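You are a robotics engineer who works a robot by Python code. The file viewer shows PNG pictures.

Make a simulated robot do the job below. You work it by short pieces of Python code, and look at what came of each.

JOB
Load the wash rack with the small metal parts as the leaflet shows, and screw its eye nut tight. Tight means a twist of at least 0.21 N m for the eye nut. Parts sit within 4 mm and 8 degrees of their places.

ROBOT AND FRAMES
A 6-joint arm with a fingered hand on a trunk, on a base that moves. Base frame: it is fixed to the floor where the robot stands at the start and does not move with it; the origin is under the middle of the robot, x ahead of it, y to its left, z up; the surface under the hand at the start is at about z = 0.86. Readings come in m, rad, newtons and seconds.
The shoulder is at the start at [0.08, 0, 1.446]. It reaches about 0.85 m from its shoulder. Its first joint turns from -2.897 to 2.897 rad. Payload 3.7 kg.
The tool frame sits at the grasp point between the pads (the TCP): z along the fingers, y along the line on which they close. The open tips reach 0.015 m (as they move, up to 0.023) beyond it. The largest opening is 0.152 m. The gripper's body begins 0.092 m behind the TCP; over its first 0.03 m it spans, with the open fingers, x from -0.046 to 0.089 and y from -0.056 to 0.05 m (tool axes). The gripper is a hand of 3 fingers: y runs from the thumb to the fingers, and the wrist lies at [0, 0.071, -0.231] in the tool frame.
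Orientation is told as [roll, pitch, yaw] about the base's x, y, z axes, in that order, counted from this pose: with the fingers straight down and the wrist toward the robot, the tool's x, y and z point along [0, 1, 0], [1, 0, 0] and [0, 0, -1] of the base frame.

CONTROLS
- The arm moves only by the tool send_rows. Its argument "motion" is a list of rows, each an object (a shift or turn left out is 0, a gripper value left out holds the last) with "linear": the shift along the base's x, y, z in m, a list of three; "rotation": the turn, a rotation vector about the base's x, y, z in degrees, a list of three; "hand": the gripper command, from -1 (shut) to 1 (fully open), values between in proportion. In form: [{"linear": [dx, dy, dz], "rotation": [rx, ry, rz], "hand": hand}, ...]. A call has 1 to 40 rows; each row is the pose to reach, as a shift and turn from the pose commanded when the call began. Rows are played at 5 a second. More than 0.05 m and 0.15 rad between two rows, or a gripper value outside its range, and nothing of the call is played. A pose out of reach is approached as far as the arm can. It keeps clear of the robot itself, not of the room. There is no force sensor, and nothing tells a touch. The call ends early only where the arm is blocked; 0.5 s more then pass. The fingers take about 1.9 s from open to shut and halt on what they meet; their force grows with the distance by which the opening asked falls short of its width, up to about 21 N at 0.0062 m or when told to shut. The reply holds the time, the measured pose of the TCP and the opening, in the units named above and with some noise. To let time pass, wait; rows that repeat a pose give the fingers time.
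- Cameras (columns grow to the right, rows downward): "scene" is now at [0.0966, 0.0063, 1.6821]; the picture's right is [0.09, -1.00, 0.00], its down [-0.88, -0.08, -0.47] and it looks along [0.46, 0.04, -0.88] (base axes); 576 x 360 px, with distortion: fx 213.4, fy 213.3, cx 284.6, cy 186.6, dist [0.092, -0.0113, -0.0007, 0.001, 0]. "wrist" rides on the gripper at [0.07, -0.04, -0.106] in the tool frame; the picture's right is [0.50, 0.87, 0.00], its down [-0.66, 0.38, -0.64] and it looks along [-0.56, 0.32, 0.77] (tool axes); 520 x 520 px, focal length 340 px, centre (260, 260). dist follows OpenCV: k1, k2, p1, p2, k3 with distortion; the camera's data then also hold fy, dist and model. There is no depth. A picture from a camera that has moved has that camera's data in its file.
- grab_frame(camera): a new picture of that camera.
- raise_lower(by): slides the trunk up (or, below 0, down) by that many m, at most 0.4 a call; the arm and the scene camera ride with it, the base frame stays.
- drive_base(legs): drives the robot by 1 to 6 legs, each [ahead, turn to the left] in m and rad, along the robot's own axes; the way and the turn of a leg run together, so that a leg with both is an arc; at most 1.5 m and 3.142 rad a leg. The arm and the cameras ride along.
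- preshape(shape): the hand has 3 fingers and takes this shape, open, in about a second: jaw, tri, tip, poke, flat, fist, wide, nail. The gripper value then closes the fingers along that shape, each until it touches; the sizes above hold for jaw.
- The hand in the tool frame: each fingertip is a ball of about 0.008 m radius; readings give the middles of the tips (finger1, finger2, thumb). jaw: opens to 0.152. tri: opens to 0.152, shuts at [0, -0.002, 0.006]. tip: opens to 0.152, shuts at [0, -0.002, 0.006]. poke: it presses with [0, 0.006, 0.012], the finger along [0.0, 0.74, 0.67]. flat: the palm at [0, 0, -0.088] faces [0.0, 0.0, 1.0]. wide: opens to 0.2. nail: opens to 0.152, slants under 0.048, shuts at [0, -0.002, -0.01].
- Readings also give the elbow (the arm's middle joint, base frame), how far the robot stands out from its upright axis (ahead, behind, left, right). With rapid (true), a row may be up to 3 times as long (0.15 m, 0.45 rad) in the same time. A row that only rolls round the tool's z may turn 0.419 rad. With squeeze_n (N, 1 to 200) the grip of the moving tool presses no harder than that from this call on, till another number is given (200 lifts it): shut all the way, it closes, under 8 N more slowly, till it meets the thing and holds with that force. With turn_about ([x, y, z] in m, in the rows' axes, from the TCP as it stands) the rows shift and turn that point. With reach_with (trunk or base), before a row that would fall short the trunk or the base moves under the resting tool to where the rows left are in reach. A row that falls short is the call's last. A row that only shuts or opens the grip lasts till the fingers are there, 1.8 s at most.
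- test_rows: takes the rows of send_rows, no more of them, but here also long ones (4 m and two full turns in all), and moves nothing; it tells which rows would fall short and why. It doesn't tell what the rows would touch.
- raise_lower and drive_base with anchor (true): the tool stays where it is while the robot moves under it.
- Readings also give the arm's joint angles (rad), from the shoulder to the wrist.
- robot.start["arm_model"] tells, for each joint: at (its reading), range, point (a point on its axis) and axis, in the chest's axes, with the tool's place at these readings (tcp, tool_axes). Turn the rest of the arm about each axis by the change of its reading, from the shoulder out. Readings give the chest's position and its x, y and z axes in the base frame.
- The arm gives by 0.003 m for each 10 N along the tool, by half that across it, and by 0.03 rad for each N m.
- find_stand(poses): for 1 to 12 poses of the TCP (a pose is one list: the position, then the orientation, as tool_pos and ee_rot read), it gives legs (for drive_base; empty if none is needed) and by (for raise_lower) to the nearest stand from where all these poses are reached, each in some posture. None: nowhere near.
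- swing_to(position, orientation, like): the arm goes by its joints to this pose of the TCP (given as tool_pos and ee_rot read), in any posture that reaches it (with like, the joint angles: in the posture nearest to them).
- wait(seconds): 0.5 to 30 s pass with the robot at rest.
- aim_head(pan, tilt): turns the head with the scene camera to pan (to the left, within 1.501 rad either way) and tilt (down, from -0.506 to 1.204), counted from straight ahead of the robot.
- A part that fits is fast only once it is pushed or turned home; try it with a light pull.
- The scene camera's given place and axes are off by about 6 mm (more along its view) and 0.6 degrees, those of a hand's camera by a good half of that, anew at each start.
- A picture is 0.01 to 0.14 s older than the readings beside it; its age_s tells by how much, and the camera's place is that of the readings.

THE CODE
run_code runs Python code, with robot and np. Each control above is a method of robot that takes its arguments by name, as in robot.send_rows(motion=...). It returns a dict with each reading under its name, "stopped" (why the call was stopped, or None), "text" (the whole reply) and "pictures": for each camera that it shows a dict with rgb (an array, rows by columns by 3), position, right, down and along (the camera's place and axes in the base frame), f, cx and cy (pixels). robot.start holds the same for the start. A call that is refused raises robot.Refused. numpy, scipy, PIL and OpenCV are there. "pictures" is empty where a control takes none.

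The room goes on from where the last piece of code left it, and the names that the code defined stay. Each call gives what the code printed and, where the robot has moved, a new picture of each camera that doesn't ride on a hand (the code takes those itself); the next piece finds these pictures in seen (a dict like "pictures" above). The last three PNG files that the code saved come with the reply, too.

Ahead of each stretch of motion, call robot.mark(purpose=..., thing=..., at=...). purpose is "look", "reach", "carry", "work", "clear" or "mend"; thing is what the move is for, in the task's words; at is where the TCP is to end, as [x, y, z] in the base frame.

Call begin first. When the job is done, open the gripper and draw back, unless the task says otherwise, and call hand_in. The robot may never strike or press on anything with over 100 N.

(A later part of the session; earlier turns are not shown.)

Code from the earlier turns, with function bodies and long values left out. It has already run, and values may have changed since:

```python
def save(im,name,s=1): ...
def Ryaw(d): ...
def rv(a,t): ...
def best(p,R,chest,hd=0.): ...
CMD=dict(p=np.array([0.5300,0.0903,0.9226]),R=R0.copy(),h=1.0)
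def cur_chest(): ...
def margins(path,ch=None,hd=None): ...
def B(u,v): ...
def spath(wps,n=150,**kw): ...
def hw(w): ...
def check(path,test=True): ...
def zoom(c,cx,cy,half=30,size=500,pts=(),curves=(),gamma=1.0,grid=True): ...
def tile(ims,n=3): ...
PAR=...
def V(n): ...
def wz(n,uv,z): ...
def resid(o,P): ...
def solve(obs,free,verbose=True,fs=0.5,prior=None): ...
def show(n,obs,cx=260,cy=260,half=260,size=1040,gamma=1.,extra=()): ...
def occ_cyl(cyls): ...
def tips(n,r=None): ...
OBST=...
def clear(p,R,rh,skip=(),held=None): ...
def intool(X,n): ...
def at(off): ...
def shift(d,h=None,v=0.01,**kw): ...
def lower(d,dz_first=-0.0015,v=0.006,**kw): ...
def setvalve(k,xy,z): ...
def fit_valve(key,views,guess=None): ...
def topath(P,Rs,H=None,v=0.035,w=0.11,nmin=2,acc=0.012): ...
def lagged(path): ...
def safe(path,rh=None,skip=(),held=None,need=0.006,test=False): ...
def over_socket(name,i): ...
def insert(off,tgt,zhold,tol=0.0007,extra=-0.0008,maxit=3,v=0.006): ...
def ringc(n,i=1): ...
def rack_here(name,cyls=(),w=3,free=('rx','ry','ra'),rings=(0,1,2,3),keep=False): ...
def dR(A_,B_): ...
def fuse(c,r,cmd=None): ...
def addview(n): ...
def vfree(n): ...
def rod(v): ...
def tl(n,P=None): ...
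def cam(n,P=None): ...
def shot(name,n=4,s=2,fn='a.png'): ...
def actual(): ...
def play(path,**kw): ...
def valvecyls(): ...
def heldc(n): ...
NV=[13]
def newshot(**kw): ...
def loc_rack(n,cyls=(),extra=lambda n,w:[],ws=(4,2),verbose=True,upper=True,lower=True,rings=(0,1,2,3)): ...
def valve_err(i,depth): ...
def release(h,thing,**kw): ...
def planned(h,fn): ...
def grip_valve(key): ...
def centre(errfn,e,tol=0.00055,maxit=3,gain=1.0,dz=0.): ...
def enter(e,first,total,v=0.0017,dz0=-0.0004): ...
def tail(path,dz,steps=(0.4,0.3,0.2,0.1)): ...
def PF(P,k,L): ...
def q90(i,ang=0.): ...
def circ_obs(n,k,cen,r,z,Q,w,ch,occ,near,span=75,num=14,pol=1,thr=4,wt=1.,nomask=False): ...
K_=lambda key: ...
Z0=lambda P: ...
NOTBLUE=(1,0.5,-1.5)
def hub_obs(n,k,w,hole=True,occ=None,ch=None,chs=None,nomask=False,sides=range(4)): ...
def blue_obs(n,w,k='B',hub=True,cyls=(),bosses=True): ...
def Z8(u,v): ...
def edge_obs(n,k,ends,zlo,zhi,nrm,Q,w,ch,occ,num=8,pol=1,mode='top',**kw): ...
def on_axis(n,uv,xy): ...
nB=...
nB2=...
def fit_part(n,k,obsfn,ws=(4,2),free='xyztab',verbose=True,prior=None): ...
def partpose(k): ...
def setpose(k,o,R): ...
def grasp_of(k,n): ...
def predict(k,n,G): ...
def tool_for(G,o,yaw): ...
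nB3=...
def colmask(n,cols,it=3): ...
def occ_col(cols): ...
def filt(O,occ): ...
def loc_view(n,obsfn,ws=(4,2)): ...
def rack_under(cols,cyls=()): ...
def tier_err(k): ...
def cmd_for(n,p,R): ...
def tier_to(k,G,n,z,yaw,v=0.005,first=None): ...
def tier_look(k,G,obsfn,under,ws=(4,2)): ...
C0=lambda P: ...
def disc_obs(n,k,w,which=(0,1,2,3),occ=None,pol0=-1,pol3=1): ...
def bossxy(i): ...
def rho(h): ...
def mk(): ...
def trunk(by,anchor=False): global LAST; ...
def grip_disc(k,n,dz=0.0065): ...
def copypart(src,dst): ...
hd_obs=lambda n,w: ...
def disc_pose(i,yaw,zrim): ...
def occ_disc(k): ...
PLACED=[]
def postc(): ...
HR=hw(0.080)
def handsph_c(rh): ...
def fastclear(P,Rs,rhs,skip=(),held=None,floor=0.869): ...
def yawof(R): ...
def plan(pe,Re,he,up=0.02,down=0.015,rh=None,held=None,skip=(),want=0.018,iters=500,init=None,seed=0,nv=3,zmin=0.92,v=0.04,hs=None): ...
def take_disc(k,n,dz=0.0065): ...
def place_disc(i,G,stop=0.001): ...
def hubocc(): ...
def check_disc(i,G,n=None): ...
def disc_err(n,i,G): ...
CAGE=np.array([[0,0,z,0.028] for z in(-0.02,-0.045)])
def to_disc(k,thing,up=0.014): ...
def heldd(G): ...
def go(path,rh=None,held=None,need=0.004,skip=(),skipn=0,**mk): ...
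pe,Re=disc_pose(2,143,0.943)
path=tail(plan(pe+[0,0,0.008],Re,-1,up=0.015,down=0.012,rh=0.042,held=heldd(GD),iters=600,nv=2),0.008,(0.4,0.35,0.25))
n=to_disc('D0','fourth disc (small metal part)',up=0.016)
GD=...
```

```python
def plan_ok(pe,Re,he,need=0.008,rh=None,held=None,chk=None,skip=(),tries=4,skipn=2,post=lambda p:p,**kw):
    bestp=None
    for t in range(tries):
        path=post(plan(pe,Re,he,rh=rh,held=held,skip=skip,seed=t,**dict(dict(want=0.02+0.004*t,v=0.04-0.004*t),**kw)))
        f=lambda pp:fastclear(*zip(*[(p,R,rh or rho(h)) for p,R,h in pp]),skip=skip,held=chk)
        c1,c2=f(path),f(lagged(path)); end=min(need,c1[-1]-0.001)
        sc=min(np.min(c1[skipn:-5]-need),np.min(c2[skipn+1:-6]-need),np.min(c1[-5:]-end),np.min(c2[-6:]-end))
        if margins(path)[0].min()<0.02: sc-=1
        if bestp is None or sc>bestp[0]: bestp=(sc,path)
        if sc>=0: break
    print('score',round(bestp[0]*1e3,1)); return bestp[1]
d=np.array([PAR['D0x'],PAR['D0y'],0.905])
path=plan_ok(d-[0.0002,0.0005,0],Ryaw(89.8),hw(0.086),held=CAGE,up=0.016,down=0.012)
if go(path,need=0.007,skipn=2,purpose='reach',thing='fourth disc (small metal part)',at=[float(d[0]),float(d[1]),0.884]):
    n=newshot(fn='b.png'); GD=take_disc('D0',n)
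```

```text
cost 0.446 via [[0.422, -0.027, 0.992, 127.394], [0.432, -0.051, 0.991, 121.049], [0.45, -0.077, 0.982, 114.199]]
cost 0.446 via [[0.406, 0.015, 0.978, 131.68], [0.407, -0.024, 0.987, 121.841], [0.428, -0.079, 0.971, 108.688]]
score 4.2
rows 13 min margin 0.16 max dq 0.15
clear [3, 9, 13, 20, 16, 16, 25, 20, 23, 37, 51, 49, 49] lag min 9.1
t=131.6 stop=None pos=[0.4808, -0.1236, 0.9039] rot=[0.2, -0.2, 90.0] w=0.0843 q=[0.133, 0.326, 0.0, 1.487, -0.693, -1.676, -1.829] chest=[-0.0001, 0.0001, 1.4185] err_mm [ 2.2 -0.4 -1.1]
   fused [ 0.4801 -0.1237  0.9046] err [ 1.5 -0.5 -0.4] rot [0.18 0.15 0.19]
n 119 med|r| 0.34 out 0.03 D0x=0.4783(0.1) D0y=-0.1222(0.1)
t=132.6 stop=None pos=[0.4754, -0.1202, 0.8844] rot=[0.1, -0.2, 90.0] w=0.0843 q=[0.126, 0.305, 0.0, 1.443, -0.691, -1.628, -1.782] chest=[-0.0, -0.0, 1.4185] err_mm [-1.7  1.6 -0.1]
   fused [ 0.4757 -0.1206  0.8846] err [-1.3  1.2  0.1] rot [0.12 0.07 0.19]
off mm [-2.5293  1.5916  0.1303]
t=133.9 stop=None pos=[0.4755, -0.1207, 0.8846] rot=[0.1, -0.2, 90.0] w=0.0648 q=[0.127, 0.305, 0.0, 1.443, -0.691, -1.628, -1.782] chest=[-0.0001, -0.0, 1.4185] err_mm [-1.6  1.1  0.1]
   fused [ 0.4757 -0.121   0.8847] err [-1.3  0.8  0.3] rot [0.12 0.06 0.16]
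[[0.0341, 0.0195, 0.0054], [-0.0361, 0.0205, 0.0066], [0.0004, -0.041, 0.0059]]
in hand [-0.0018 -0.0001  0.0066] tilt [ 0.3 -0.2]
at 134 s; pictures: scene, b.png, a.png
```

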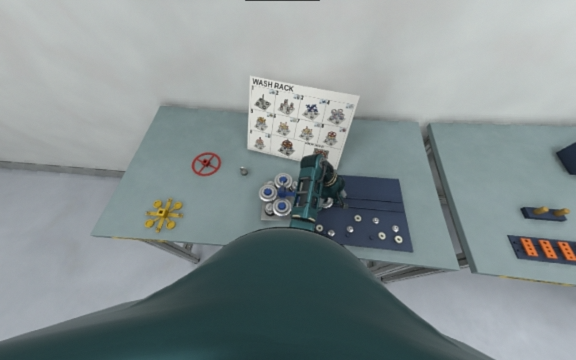

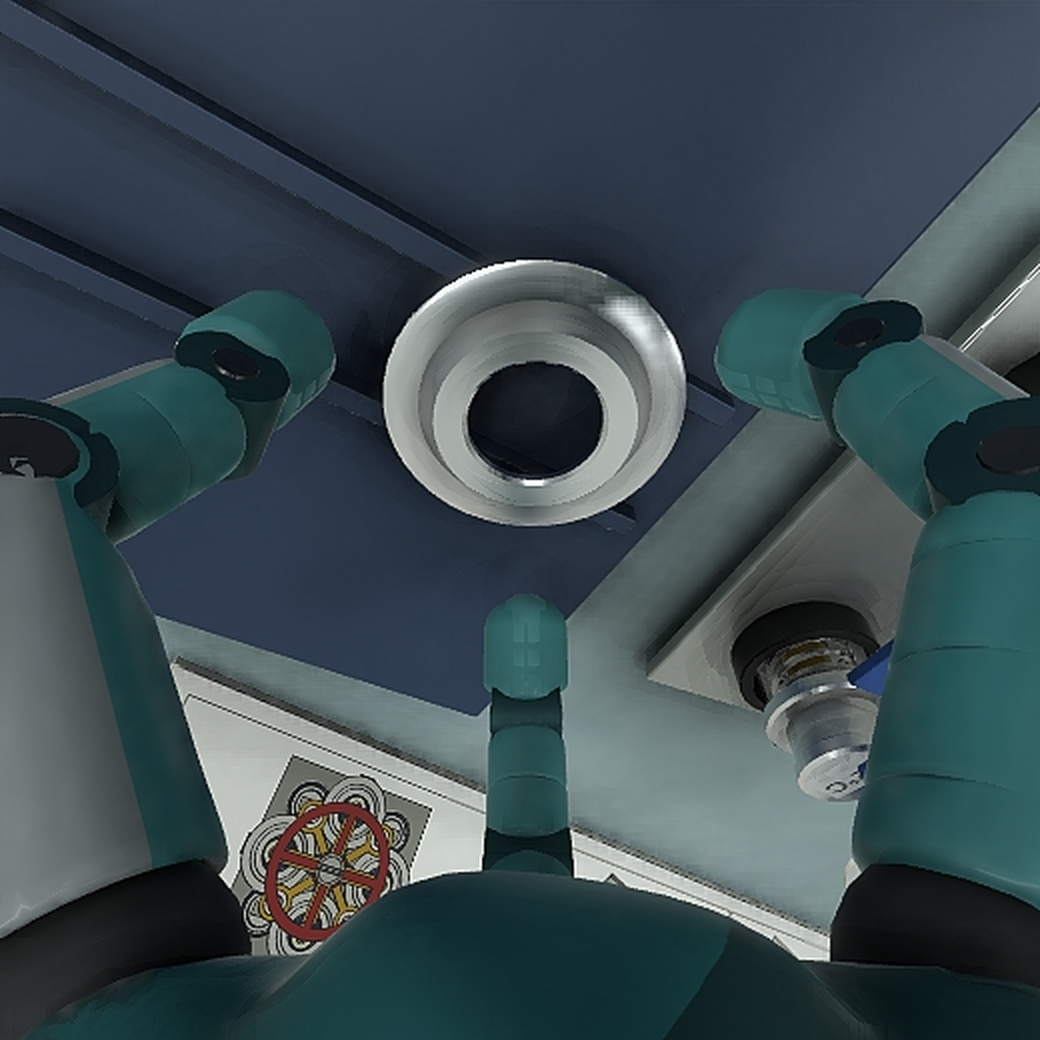

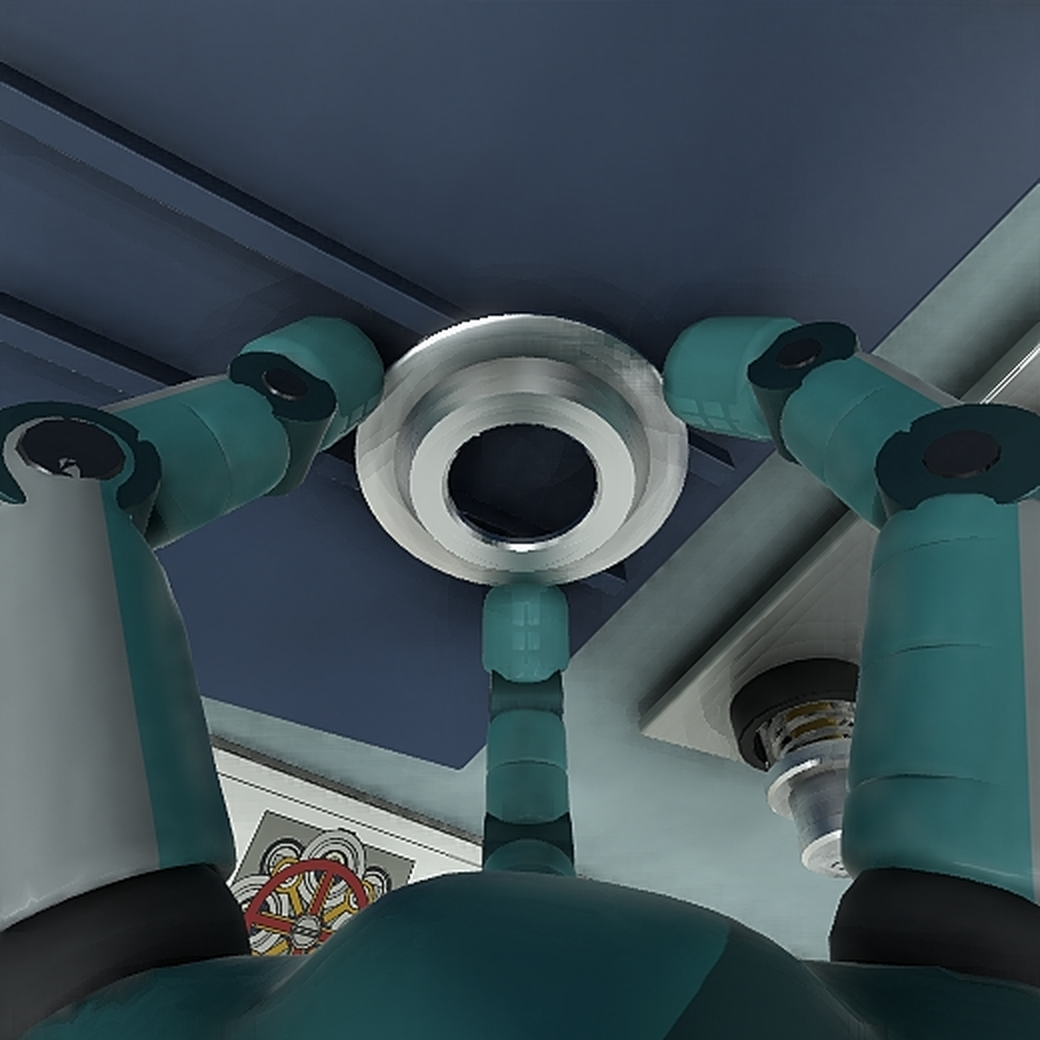

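```python
def tilt(az,deg): a=np.radians(az); return rv([np.sin(a),-np.cos(a),0],np.radians(deg))
b3=PF(PAR,'B',np.array([[PAR['Bbr'],0,0]])@q90(3).T)[0]; print(b3,bossxy(3))
for yaw,az,dg,dl in((113,55,6,0.005),(110,70,6,0.005),(113,55,7,0.0055),(100,95,0,0.008),(100,95,6,0.006),(116,55,6,0.005)):
    R=tilt(az,dg)@Ryaw(yaw); p=np.r_[bossxy(3)+[0.001,0],0.9295+dl]-R@GD[0]
    print(yaw,az,dg,dl,{k:round(v*1e3,1) for k,v in clear(p,R,0.045).items() if v<0.02},round(float(best(p,R,cur_chest())[1]),2),round(float(best(p+[0,0,0.04],R,cur_chest())[1]),2))
```

```text
[ 0.4672 -0.0114  0.9246] [ 0.4692 -0.0102]
113 55 6 0.005 {'post': np.float64(15.5), 'v2': np.float64(7.9), 'blue': np.float64(2.5), 'P0': np.float64(1.3), 'P2': np.float64(5.9)} 0.3 0.18
110 70 6 0.005 {'post': np.float64(17.2), 'v2': np.float64(9.3), 'v3': np.float64(18.6), 'blue': np.float64(1.1), 'P0': np.float64(1.0), 'P2': np.float64(4.3)} 0.26 0.14
113 55 7 0.0055 {'post': np.float64(16.3), 'v2': np.float64(8.0), 'blue': np.float64(2.5), 'P0': np.float64(2.5), 'P2': np.float64(5.9)} 0.31 0.19
100 95 0 0.008 {'post': np.float64(16.5), 'v2': np.float64(13.2), 'v3': np.float64(14.3), 'blue': np.float64(4.6), 'P0': np.float64(-0.1), 'P2': np.float64(1.5)} 0.13 0.03
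100 95 6 0.006 {'v2': np.float64(13.2), 'v3': np.float64(14.9), 'blue': np.float64(-0.5), 'P0': np.float64(0.6), 'P2': np.float64(1.6)} 0.13 0.02
116 55 6 0.005 {'post': np.float64(13.7), 'v2': np.float64(7.7), 'blue': np.float64(1.9), 'P0': np.float64(1.3), 'P2': np.float64(8.0)} 0.33 0.21
at 134 s; pictures: none, as the robot has not moved
```

```python
Re=rv([0,0,1],np.radians(-0.15))@tilt(55,6)@Ryaw(113); pe=np.r_[b3[:2]+[0.0005,0.0003],0.945]-Re@GD[0]-[0.0002,0.0007,0]; g=CMD['p']
path=tail(spath([(g+[0,0,0.025],CMD['R'],-1),(np.array([0.472,-0.10,0.955]),tilt(55,2)@Ryaw(99),-1),(pe+[0,-0.025,0.024],Re,-1),(pe+[0,0,0.008],Re,-1)],v=0.03),0.008,(0.4,0.35,0.25))
if go(path,0.042,heldd(GD),need=0.002,purpose='carry',thing='fourth disc (small metal part)',at=[*map(float,pe[:2]),0.941]):
    n=newshot(); e,GD,O=disc_err(n,3,GD); save(show(n,O,280,220,190,1000),'a.png')
```

```text
rows 13 min margin 0.23 max dq 0.11
clear [48, 45, 34, 27, 29, 22, 21, 21, 12, 6, 6, 6, 6] lag min 6.5
t=137.0 stop=None pos=[0.4648, -0.0115, 0.9509] rot=[-5.3, -3.4, 112.8] w=0.0648 q=[-0.096, 0.19, 0.0, 1.88, -0.59, -1.74, -2.04] chest=[-0.0, -0.0, 1.4185] err_mm [-0.7  1.5 -0.5]
   fused [ 0.4644 -0.0116  0.9514] err [-1.1  1.4 -0. ] rot [ 0.27 -0.01 -0.14]
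hole-boss mm [-0.33 -0.35 15.67] disc tilt [ 5.6 -3.5] slip [-0.1 -0.1 -0.2] blue yaw -2.14
at 137 s; pictures: scene, a.png
```

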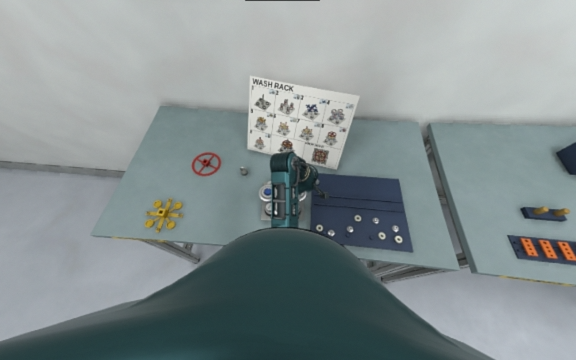

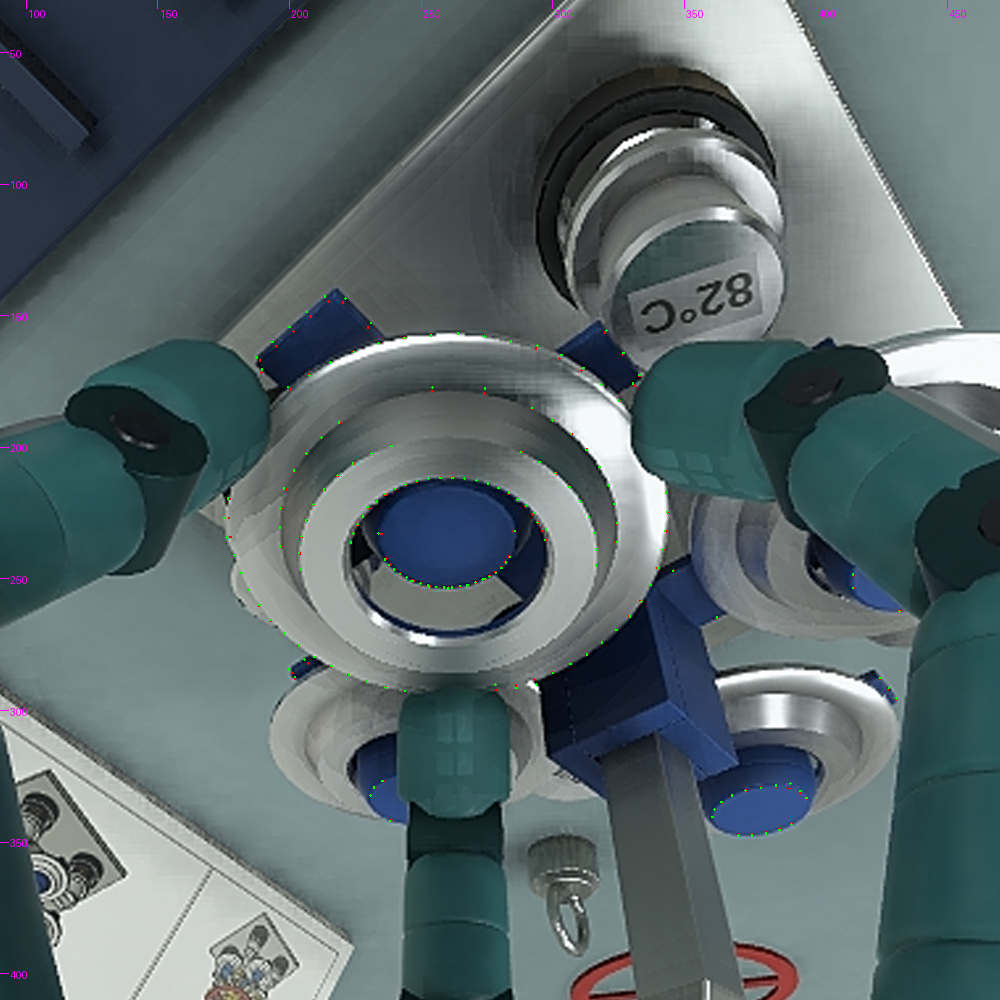

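```python
p0=CMD['p'].copy(); R_=CMD['R']
pth=[(p0+np.array(d),R_,-1) for d in([0,0.0004,-0.003],[0,0.0005,-0.0065],[0.0004,0.0005,-0.0095],[0.0015,0.0006,-0.0107],[0.0028,0.0007,-0.0107])]
play(pth); n=newshot(); e,GD,O=disc_err(n,3,GD); save(show(n,O,280,220,190,1000),'a.png')
```

```text
t=138.5 stop=None pos=[0.4674, -0.011, 0.9402] rot=[-5.1, -3.4, 112.9] w=0.0648 q=[-0.096, 0.188, 0.0, 1.84, -0.586, -1.707, -2.019] chest=[-0.0003, -0.0001, 1.4185] err_mm [-0.9  1.3 -0.5]
   fused [ 0.4672 -0.0112  0.9409] err [-1.1  1.1  0.1] rot [ 0.22  0.12 -0.07]
hole-boss mm [ 0.89 -0.46  5.12] disc tilt [ 5.7 -3.1] slip [0.1 0.1 0. ] blue yaw -0.71
at 139 s; pictures: scene, a.png
```

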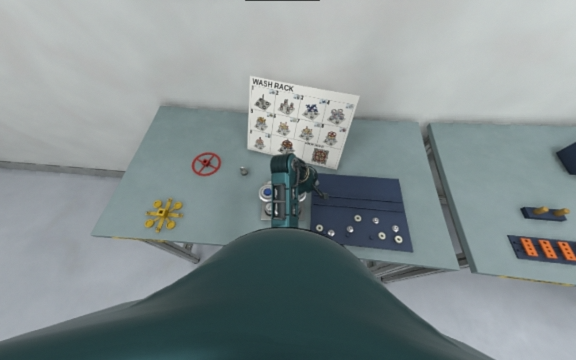

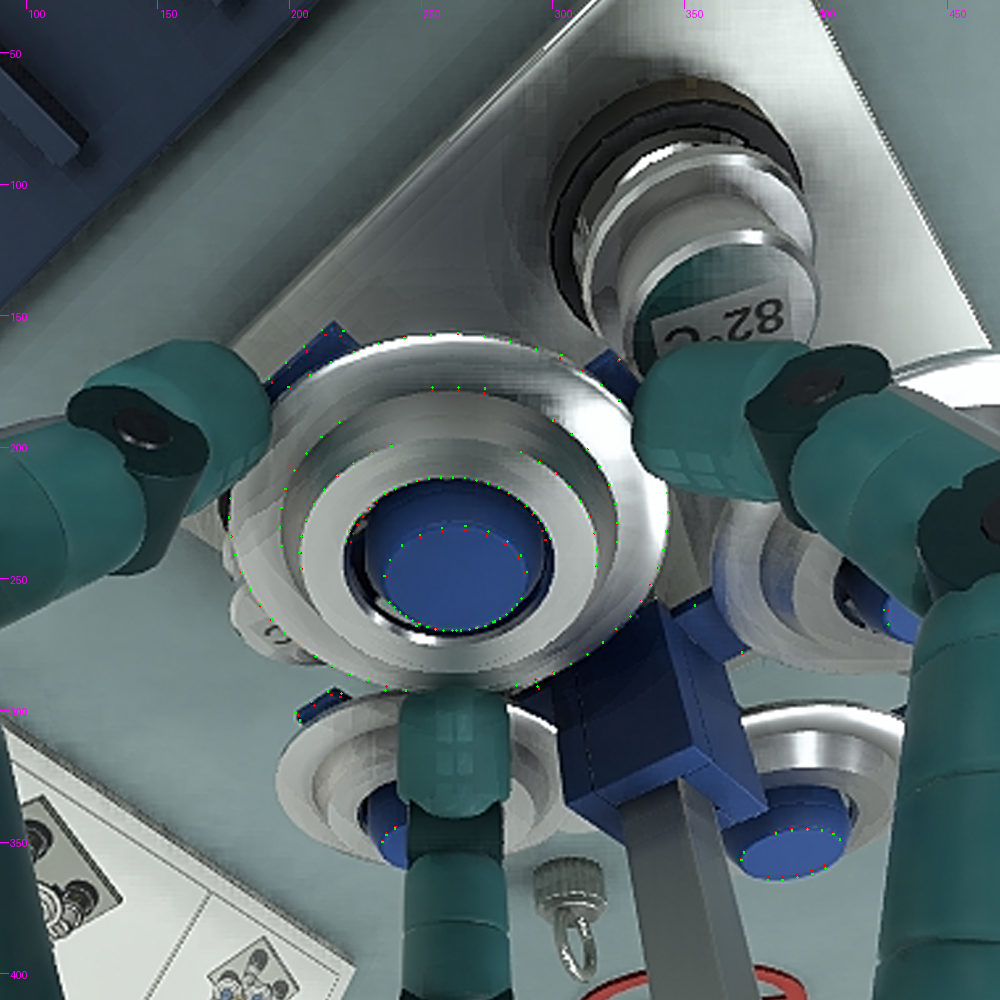

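```python
release(hw(0.077),'fourth disc (small metal part)'); im=check_disc(3,GD); save(im,'a.png')
save(tile([zoom(V(nB),270,372,85,780),zoom(V(nB2),272,405,90,780),zoom(V(nB3),305,385,40,780),zoom(V('W34'),315,435,40,780)],2),'b.png')
```

```text
t=139.9 stop=None pos=[0.4686, -0.0095, 0.9402] rot=[-5.2, -3.4, 112.8] w=0.0775 q=[-0.098, 0.187, 0.0, 1.838, -0.588, -1.705, -2.014] chest=[-0.0003, -0.0002, 1.4185] err_mm [ 0.3  2.8 -0.5]
   fused [ 0.4681 -0.0106  0.9405] err [-0.2  1.7 -0.2] rot [ 0.22  0.03 -0.15]
P3 inliers 26 54 centre-nominal mm [-2.6 -2.9] z 0.9316 tilt [-0.1  3.8]
at 140 s; pictures: scene, a.png, b.png
```

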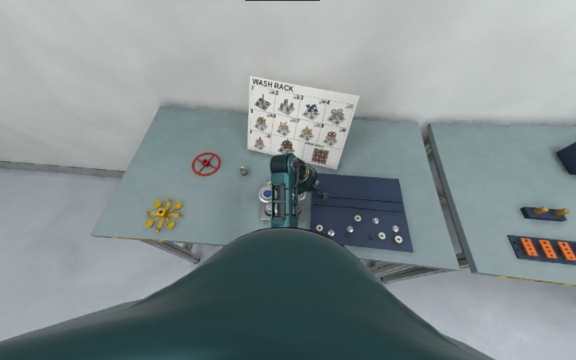

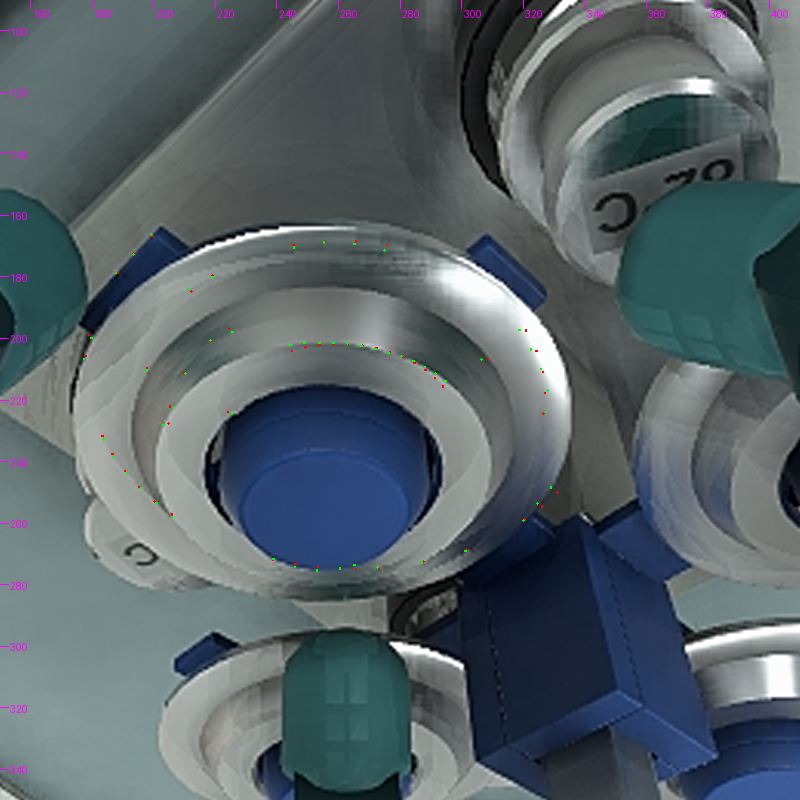

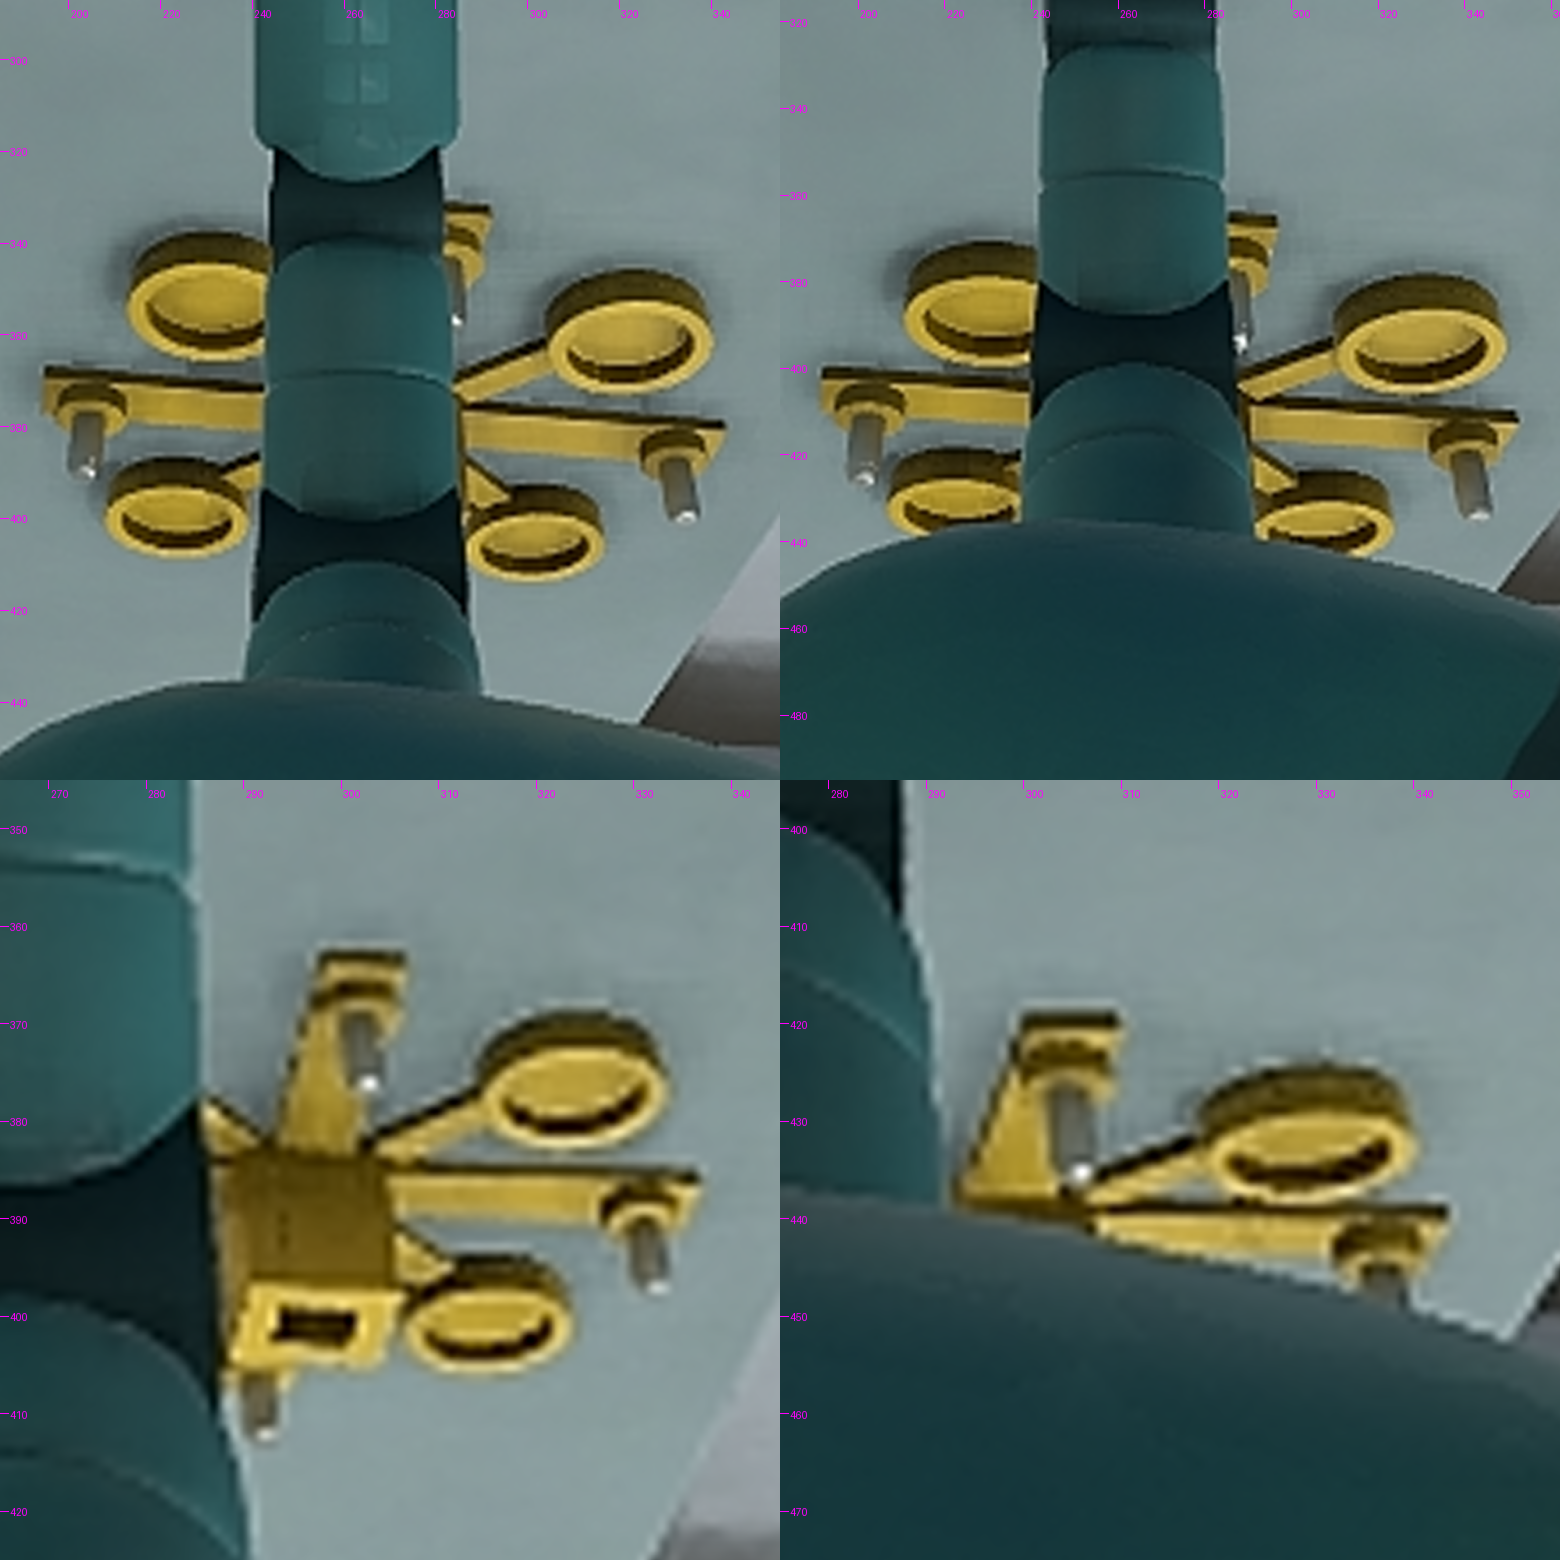

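```python
nP=f'W{NV[0]-1}'
def blue_yaw(n,ks):
    best_=None
    for t in np.radians([-4,-2,0,2,4]):
        setpose('B',np.array([PAR['rx'],PAR['ry'],PAR['z1']+0.0004]),q90(0,PAR['ra']+t))
        for k,i in ks: setpose(k,PF(PAR,'B',np.array([[PAR['Bbr'],0,0.0053]])@q90(i).T)[0],np.eye(3))
        def ob(n,w):
            O=blue_obs(n,w,hub=False,cyls=postc())
            for i in range(4): O.append(circ_obs(n,'B',lambda P:(P['Bbr'],0),K_('Bbt'),K_('Bbh'),q90(i),w,NOTBLUE,occ_cyl(postc()),0,50,14,1))
            for k,i in ks: filt(O,occ_disc(k))
            return O
        O=fit_part(n,'B',ob,ws=(4,3,2),free='xyt',verbose=False,prior=dict(Bx=(PAR['rx'],.0006),By=(PAR['ry'],.0006)))
        r=np.concatenate([resid(o,PAR) for o in O if len(o['t'])]); sc=(np.abs(r)<0.7).sum()
        if best_ is None or sc>best_[0]: best_=(sc,partpose('B'),O,len(r))
    setpose('B',*best_[1]); print('inl',best_[0],best_[3]); tier_err('B'); return best_[2]
KS=[(f'P{i}',i) for i in range(4)]
O=blue_yaw(nP,KS)
for k,i in KS:
    setpose(k,PF(PAR,'B',np.array([[PAR['Bbr'],0,0.0053]])@q90(i).T)[0],np.eye(3))
    OO=fit_part(nP,k,lambda n,w:disc_obs(n,k,w,pol0=0,pol3=0,occ=hubocc()),ws=(4,3,2),free='xy' if i!=3 else 'xyzab',verbose=False); O+=OO; c=partpose(k)[0]
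    print(k,((c[:2]-bossxy(i))*1e3).round(1),c[2].round(4),np.degrees([PAR[k+'a'],PAR[k+'b']]).round(1)); OBST[k]=[(c[0],c[1],0.035,0.927,0.93),(c[0],c[1],0.026,0.927,0.936)]
save(show(nP,O,300,260,170,1000),'a.png')
```

```text
inl 69 79
B offset mm [0.53 1.04] z 0.9244 yaw 3.85 tilt [0. 0.]
P0 [1.  5.9] 0.9297 [0. 0.]
P1 [-3.5  2.2] 0.9297 [0. 0.]
P2 [ 0.9 -2.3] 0.9297 [0. 0.]
P3 [4.5 1.4] 0.9305 [-0.1  0. ]
at 140 s; pictures: a.png
```

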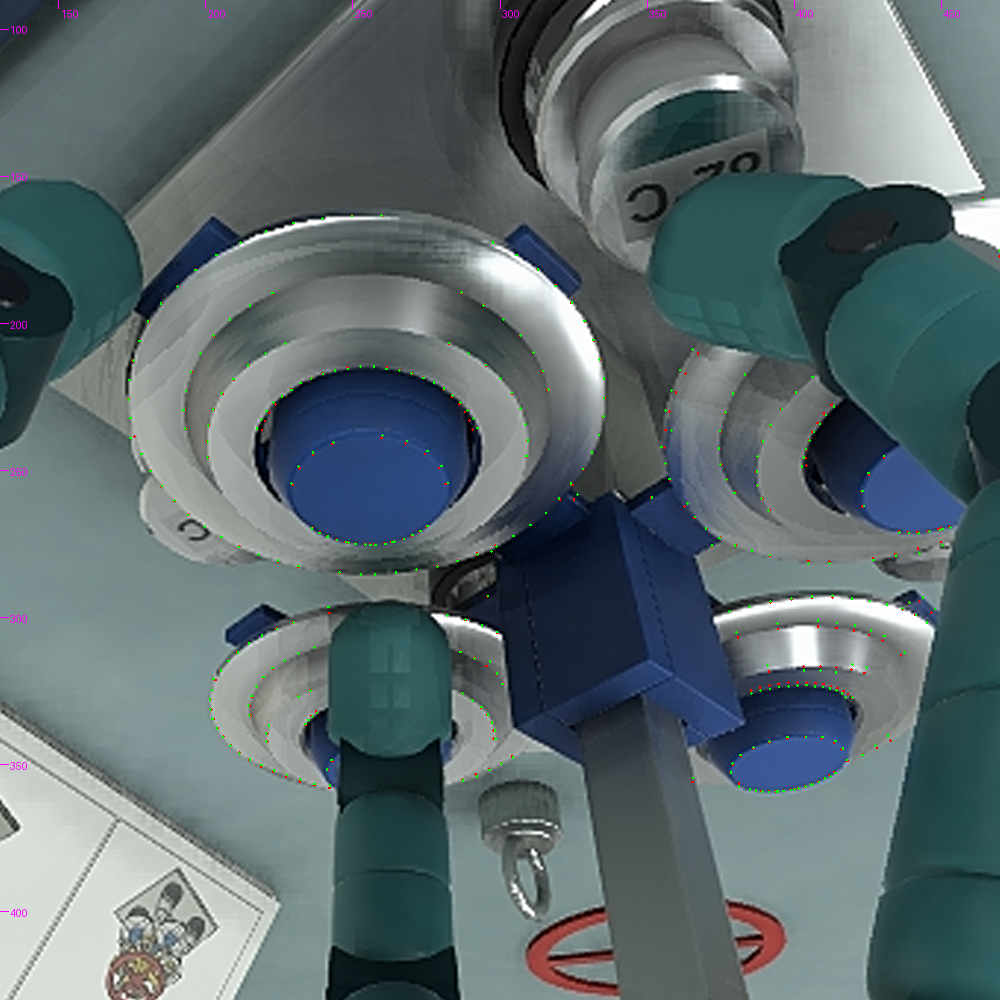

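```python
T=tips(nP); c3=partpose('P3')[0]; print('tips rel P3',((T-c3)*1e3).round(1)); print('tips rel P0',((T-partpose('P0')[0])*1e3).round(1)[1])
b3=PF(PAR,'B',np.array([[PAR['Bbr'],0,0]])@q90(3).T)[0]; print('disc-boss',((c3-b3)*1e3).round(1))
tang=np.array([np.cos(PAR['ra']),np.sin(PAR['ra']),0]); rad=np.array([np.sin(PAR['ra']),-np.cos(PAR['ra']),0])
f2=T[1]; zc=0.9405; p0=CMD['p'].copy(); R_=CMD['R']; h=CMD['h']
def f2to(X): return p0+np.r_[(X-f2)[:2],zc-f2[2]]
wp=[p0+[-0.001,-0.003,0.002],f2to(c3+0.036*tang-0.02*rad),f2to(c3+0.0345*tang-0.004*rad)]
path=spath([(w,R_,h) for w in wp],v=0.015)
for p,R,_ in path+[(f2to(c3+0.025*tang-0.004*rad),R_,h)]:
    X=T+(p-p0); print((p-p0).round(4),'tips r,z rel P3',[(round(np.hypot(*(x-c3)[:2])*1e3,1),round((x[2]-c3[2])*1e3,1)) for x in X],{k:round(v*1e3) for k,v in clear(p,R,0.0465).items() if v<0.008})
```

```text
tips rel P3 [[-52.7   5.3   1.8]
 [ 23.2  36.5   8.7]
 [ 12.6 -43.    1. ]]
tips rel P0 [-24.3 -28.8   9.6]
disc-boss [ 0.2 -0.1  6.1]
[ 0.0003 -0.005   0.0019] tips r,z rel P3 [(np.float64(52.4), np.float64(3.7)), (np.float64(39.3), np.float64(10.7)), (np.float64(49.7), np.float64(2.9))] {'blue': 3, 'P0': 6, 'P2': 8, 'P3': 3}
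[ 0.0101 -0.0115  0.0013] tips r,z rel P3 [(np.float64(43.1), np.float64(3.1)), (np.float64(41.6), np.float64(10.0)), (np.float64(59.1), np.float64(2.3))] {'blue': -2, 'P0': 6, 'P3': -1}
[ 0.0109 -0.0232  0.0012] tips r,z rel P3 [(np.float64(45.5), np.float64(3.0)), (np.float64(36.6), np.float64(10.0)), (np.float64(70.2), np.float64(2.2))] {'blue': 3, 'P3': 1}
[ 0.0108 -0.0295  0.0012] tips r,z rel P3 [(np.float64(48.4), np.float64(3.0)), (np.float64(34.7), np.float64(10.0)), (np.float64(76.2), np.float64(2.2))] {'blue': 5, 'P3': 0}
[ 0.0013 -0.0303  0.0012] tips r,z rel P3 [(np.float64(57.2), np.float64(3.0)), (np.float64(25.3), np.float64(10.0)), (np.float64(74.7), np.float64(2.2))] {'blue': 5, 'P3': -4}
at 140 s; pictures: none, as the robot has not moved
```

```python
path=spath([(p0+[0.0003,-0.005,0.0016],R_,h),(p0+[0.006,-0.017,0.0016],R_,h),(p0+[0.0108,-0.031,0.0012],R_,h)],v=0.014)
path+=[(p0+[x,-0.0322,0.001],R_,h) for x in(0.0085,0.0065,0.0048,0.0033)]
robot.mark(purpose='mend',thing='blue tier of the wash rack',at=path[-1][0].tolist())
play(path); n=newshot()
def rack_state(n,free='xy'):
    O=blue_yaw(n,KS)
    for k,i in KS:
        setpose(k,PF(PAR,'B',np.array([[PAR['Bbr'],0,0.0053]])@q90(i).T)[0],np.eye(3))
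        OO=fit_part(n,k,lambda n,w:disc_obs(n,k,w,pol0=0,pol3=0,occ=hubocc()),ws=(4,3,2),free=free,verbose=False); O+=OO; c=partpose(k)[0]
        print(k,((c[:2]-bossxy(i))*1e3).round(1),c[2].round(4),np.degrees([PAR[k+'a'],PAR[k+'b']]).round(1)); OBST[k]=[(c[0],c[1],0.035,0.927,0.93),(c[0],c[1],0.026,0.927,0.936)]
    return O
O=rack_state(n); save(show(n,O),'a.png')
```

```text
t=141.9 stop=None pos=[0.4721, -0.043, 0.9426] rot=[-5.3, -3.3, 112.8] w=0.0774 q=[-0.003, 0.197, 0.0, 1.834, -0.553, -1.663, -2.087] chest=[-0.0001, -0.0, 1.4185] err_mm [0.5 1.5 0.9]
   fused [ 0.472  -0.0435  0.9427] err [0.4 1.  1. ] rot [ 0.29 -0.09 -0.16]
inl 70 78
B offset mm [-0.55  0.82] z 0.9244 yaw 0.9 tilt [0. 0.]
P0 [0.4 3.7] 0.9297 [0. 0.]
P1 [-0.4  1.4] 0.9297 [0. 0.]
P2 [-0.2  1. ] 0.9297 [0. 0.]
P3 [-1.   0.3] 0.9297 [0. 0.]
at 142 s; pictures: scene, a.png
```

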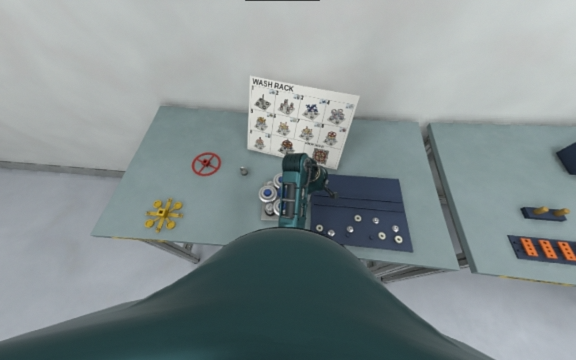

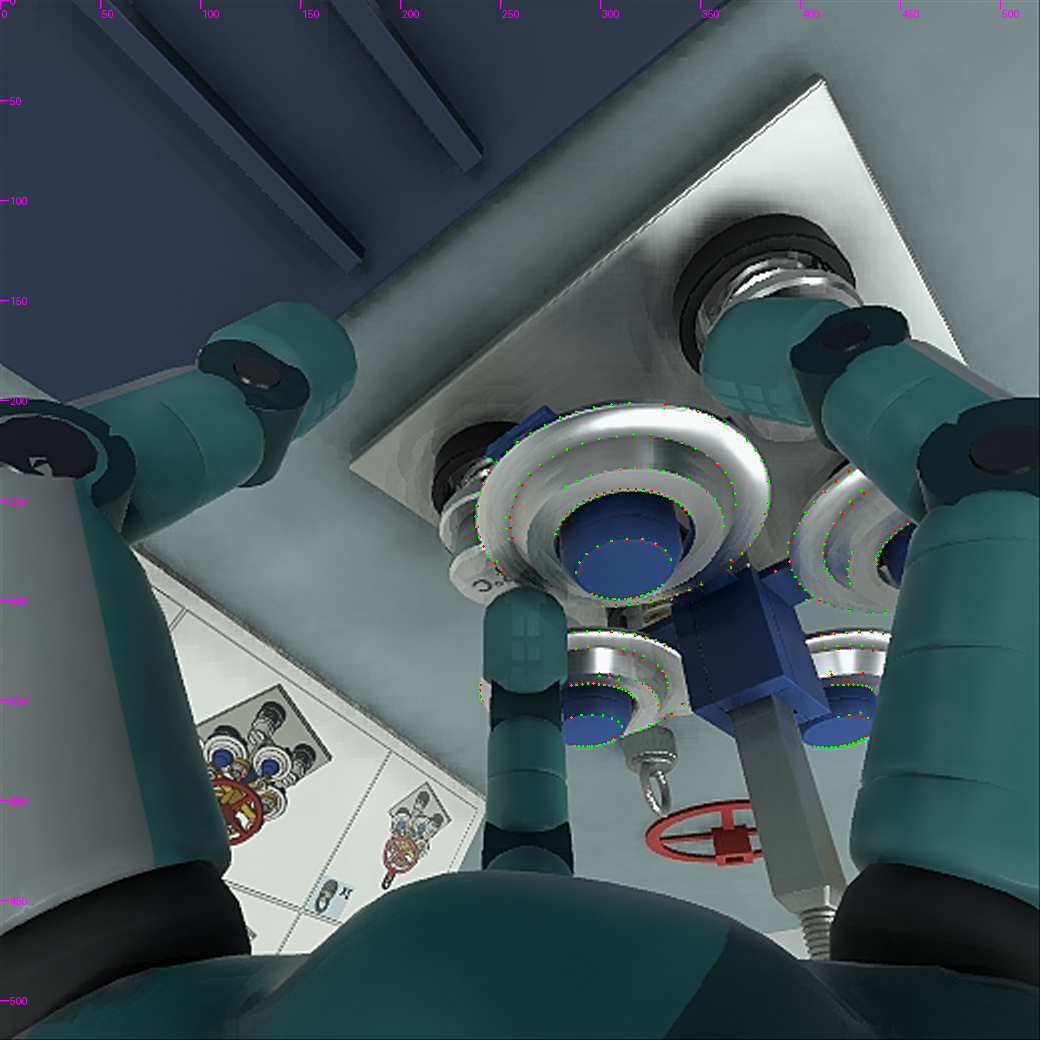

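```python
def upper_cyls(): return [(*partpose(k)[0][:2],0.037,0.924,0.937) for k in PLACED]
O0=loc_view(n,rack_under('b',upper_cyls())); O=rack_state(n)
pl_=wz(nB,(205,376),0.866); pr_=wz(nB,(332,386.5),0.866); cy=(pl_+pr_)/2; d=pl_-pr_; print(pl_,pr_,cy,np.linalg.norm(d)/2,np.degrees(np.arctan2(d[1],d[0])))
cu=wz(nB,(322,362.5),0.867); print('cup r',np.linalg.norm(cu-cy), 'end',np.linalg.norm(wz(nB,(342.5,383),0.863)-cy),'pin top',on_axis(nB,(334.5,399),pr_[:2]),'hub top',on_axis(nB3,(297.3,401.2),cy[:2]))
PAR.update(Yx=cy[0],Yy=cy[1],Yz=0.86,Yt=np.arctan2(d[1],d[0]),Ya=0.,Yb=0.,Yat=0.003,Yaw=0.007,YaL=0.069,Ypr=np.linalg.norm(d)/2,Ycr=np.linalg.norm(cu-cy),YcR=0.0155,Yci=0.012,Ych=0.007,Ysw=0.003,Yhw=0.013,Yho=0.0065,Yhh=0.026,Ycol=0.007,Ycz=0.0065)
NOTYEL=(-0.8,-0.4,1.2)
def yel_obs(n,w,k='Y',hub=True,cyls=(),cups=range(4),arms=range(4)):
    O=[]; c0=partpose(k)[0]; L=[(c0[0],c0[1],0.019,c0[2],c0[2]+PAR['Yhh']+0.002)]+list(cyls)
    ps=[PF(PAR,k,np.array([[PAR['Ypr'],0,0]])@q90(i).T)[0] for i in range(4)]; cs=[PF(PAR,k,np.array([[PAR['Ycr'],0,0]])@q90(i,np.pi/4).T)[0] for i in range(4)]
    L+=[(p[0],p[1],0.0045,p[2],p[2]+0.022) for p in ps]; oc1=occ_cyl(L); oc=occ_cyl(L+[(c[0],c[1],0.0165,c[2],c[2]+0.008) for c in cs]+[(p[0],p[1],0.0085,p[2],p[2]+0.007) for p in ps])
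    for i in arms:
        for s in(1,-1): O.append(edge_obs(n,k,lambda P,s=s:((0.022,s*P['Yaw']),(0.052,s*P['Yaw'])),Z0,K_('Yat'),(0,s),q90(i),w,NOTYEL,oc,7))
        O.append(edge_obs(n,k,lambda P:((P['YaL'],-P['Yaw']),(P['YaL'],P['Yaw'])),Z0,K_('Yat'),(1,0),q90(i),w,NOTYEL,oc,4))
    for i in cups:
        Q=q90(i,np.pi/4); cen=lambda P:(P['Ycr'],0)
        O.append(circ_obs(n,k,cen,K_('YcR'),K_('Ych'),Q,w,NOTYEL,oc1,0,85,14,1))
        O.append(circ_obs(n,k,cen,K_('YcR'),K_('Ych'),Q,min(w,2),None,oc1,1,50,8,-1))
        O.append(circ_obs(n,k,cen,K_('Yci'),K_('Ych'),Q,min(w,2),None,oc1,0,50,8,1))
    if hub: O+=hub_obs(n,k,w)
    return O
YD=['Yaw','YaL','Ycr','YcR','Yci','Ych','Yhw','Yho','Yhh']; PAR['Yhh']=on_axis(nB3,(297.3,401.2),cy[:2])[2]-0.86
for w in(4,3,2):
    YO=yel_obs(nB,w,hub=False)+yel_obs(nB2,w,hub=False)+yel_obs(nB3,w)+yel_obs('W9',w,hub=False)
    solve(YO,['Yx','Yy','Yt']+YD,fs=max(.5,w/4),verbose=w==2)
save(tile([show(nB,YO,270,372,85,780),show(nB3,YO,305,385,40,780)],2),'a.png')
pY=np.array([PAR['Yx'],PAR['Yy'],0.884]); yy=np.degrees(PAR['Yt']); print(yy)
for dz in(0,-0.03,-0.06,-0.09): print(dz,[(round(y),round(float(best(pY,Ryaw(y),cur_chest()+[0,0,dz])[1]),2)) for y in yy+np.array([120,150,180,210])])
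```

```text
W57 n 69 med 0.52 corr [ 0.5  0.1 -0.1  0.  -0.2 -0.1] true-cmd [0.9 1.2 0.9]
inl 72 77
B offset mm [-0.15  0.82] z 0.9244 yaw 0.97 tilt [0. 0.]
P0 [0.8 3.7] 0.9297 [0. 0.]
P1 [0.1 1.4] 0.9297 [0. 0.]
P2 [0.3 1. ] 0.9297 [0. 0.]
P3 [-0.6  0.4] 0.9297 [0. 0.]
[0.4258 0.4982 0.866 ] [0.3057 0.4988 0.866 ] [0.3657 0.4985 0.866 ] 0.060062531974318704 -0.31862792271089946
cup r 0.055231427739833264 end 0.07027019849202483 pin top [0.3054 0.4987 0.8784] hub top [0.3662 0.4986 0.8889]
n 446 med|r| 0.17 out 0.02 Yx=0.3657(0.1) Yy=0.4997(0.2) Yt=0.0026(1.8) Yaw=0.0072(0.2) YaL=0.0701(0.2) Ycr=0.0560(0.1) YcR=0.0155(0.1) Yci=0.0118(0.2) Ych=0.0073(0.1) Yhw=0.0130(0.4) Yho=0.0066(0.3) Yhh=0.0281(0.3)
0.15170143598667485
0 [(120, -9.0), (150, -9.0), (180, -9.0), (210, 0.24)]
-0.03 [(120, -9.0), (150, -9.0), (180, -9.0), (210, 0.46)]
-0.06 [(120, -9.0), (150, -9.0), (180, 0.29), (210, 0.54)]
-0.09 [(120, -9.0), (150, -9.0), (180, 0.45), (210, 0.49)]
at 142 s; pictures: a.png
```

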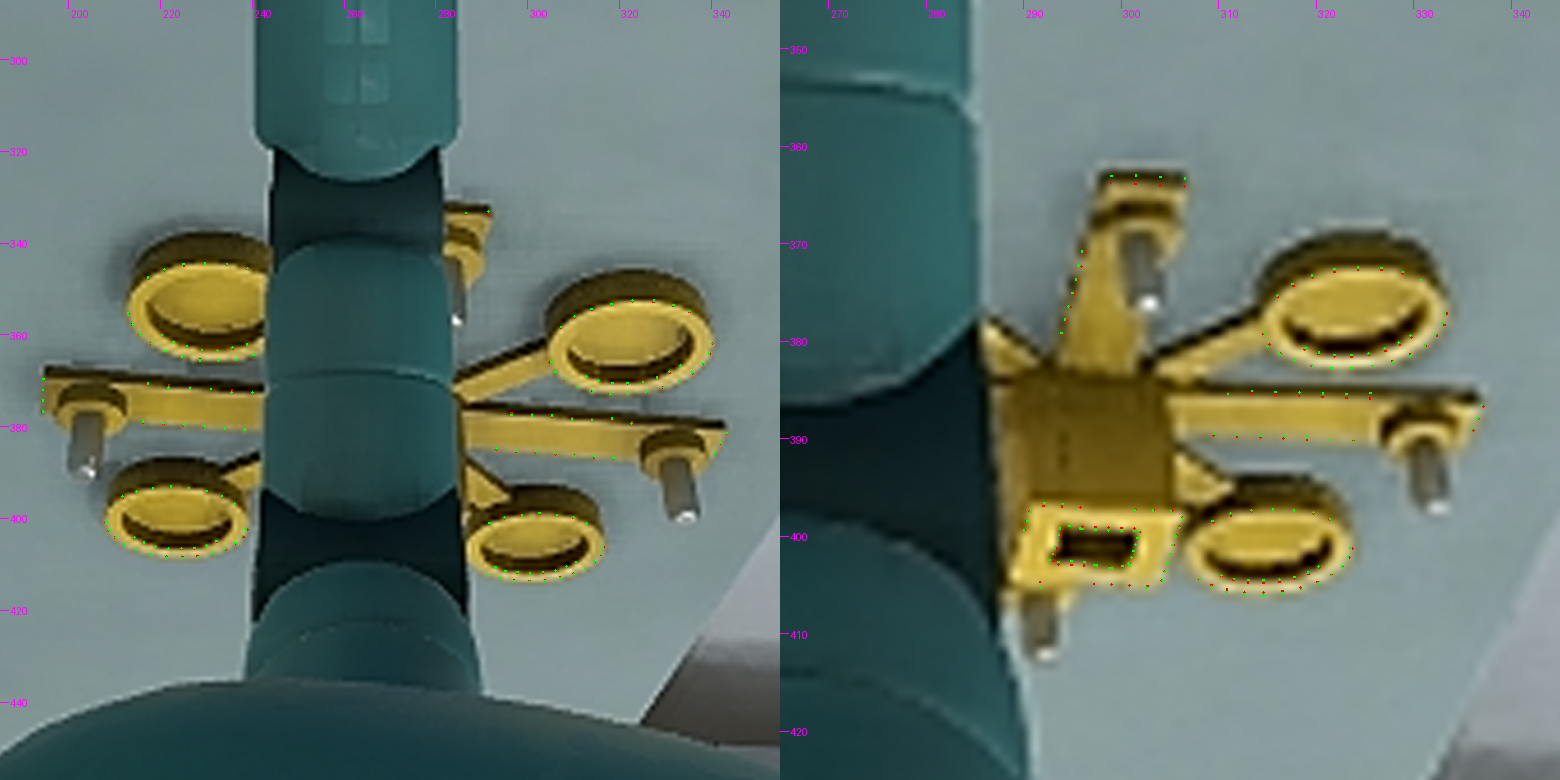

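```python
pY=np.array([PAR['Yx'],PAR['Yy'],0.918]); RY=Ryaw(np.degrees(PAR['Yt'])+210-0.2)
p0=CMD['p'].copy(); push=[(p0+[-0.0013,0,-0.0003],CMD['R'],CMD['h'])]*2
wpA=np.array([0.50,-0.03,1.03])
path=push+spath([(p0+[0.002,-0.001,0.015],CMD['R'],CMD['h']),(np.array([0.485,-0.05,0.995]),tilt(55,3)@Ryaw(120),-0.1),(wpA+[0.005,-0.005,0.005],Ryaw(135),-0.25)],v=0.03)
if go(path,need=0.008,skipn=4,purpose='clear',thing='fourth disc (small metal part)',at=wpA.tolist()):
    n=newshot(); O0=loc_view(n,rack_under('b',upper_cyls())); O=rack_state(n); save(show(n,O+O0),'a.png')
```

```text
rows 9 min margin 0.24 max dq 0.12
clear [-3, -3, 5, 20, 37, 52, 53, 53, 53] lag min 26.2
t=144.2 stop=None pos=[0.5049, -0.0342, 1.035] rot=[-0.2, 0.1, 135.3] w=0.0567 q=[-0.038, 0.374, 0.0, 1.943, -0.497, -1.766, -2.559] chest=[-0.0001, -0.0001, 1.4185] err_mm [-0.1  0.8  0. ]
   fused [ 0.5044 -0.0348  1.0351] err [-0.6  0.2  0.1] rot [ 0.16 -0.24  0.29]
W58 n 69 med 0.4 corr [-0.1 -0.2 -0.  -0.2  0.2  0.1] true-cmd [-0.7 -0.   0.1]
inl 53 61
B offset mm [-0.37  0.55] z 0.9244 yaw 0.06 tilt [0. 0.]
P0 [0.6 1.8] 0.9297 [0. 0.]
P1 [0.3 1.5] 0.9297 [0. 0.]
P2 [0.  1.6] 0.9297 [0. 0.]
P3 [-1.6  0.2] 0.9297 [0. 0.]
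at 144 s; pictures: scene, a.png
```

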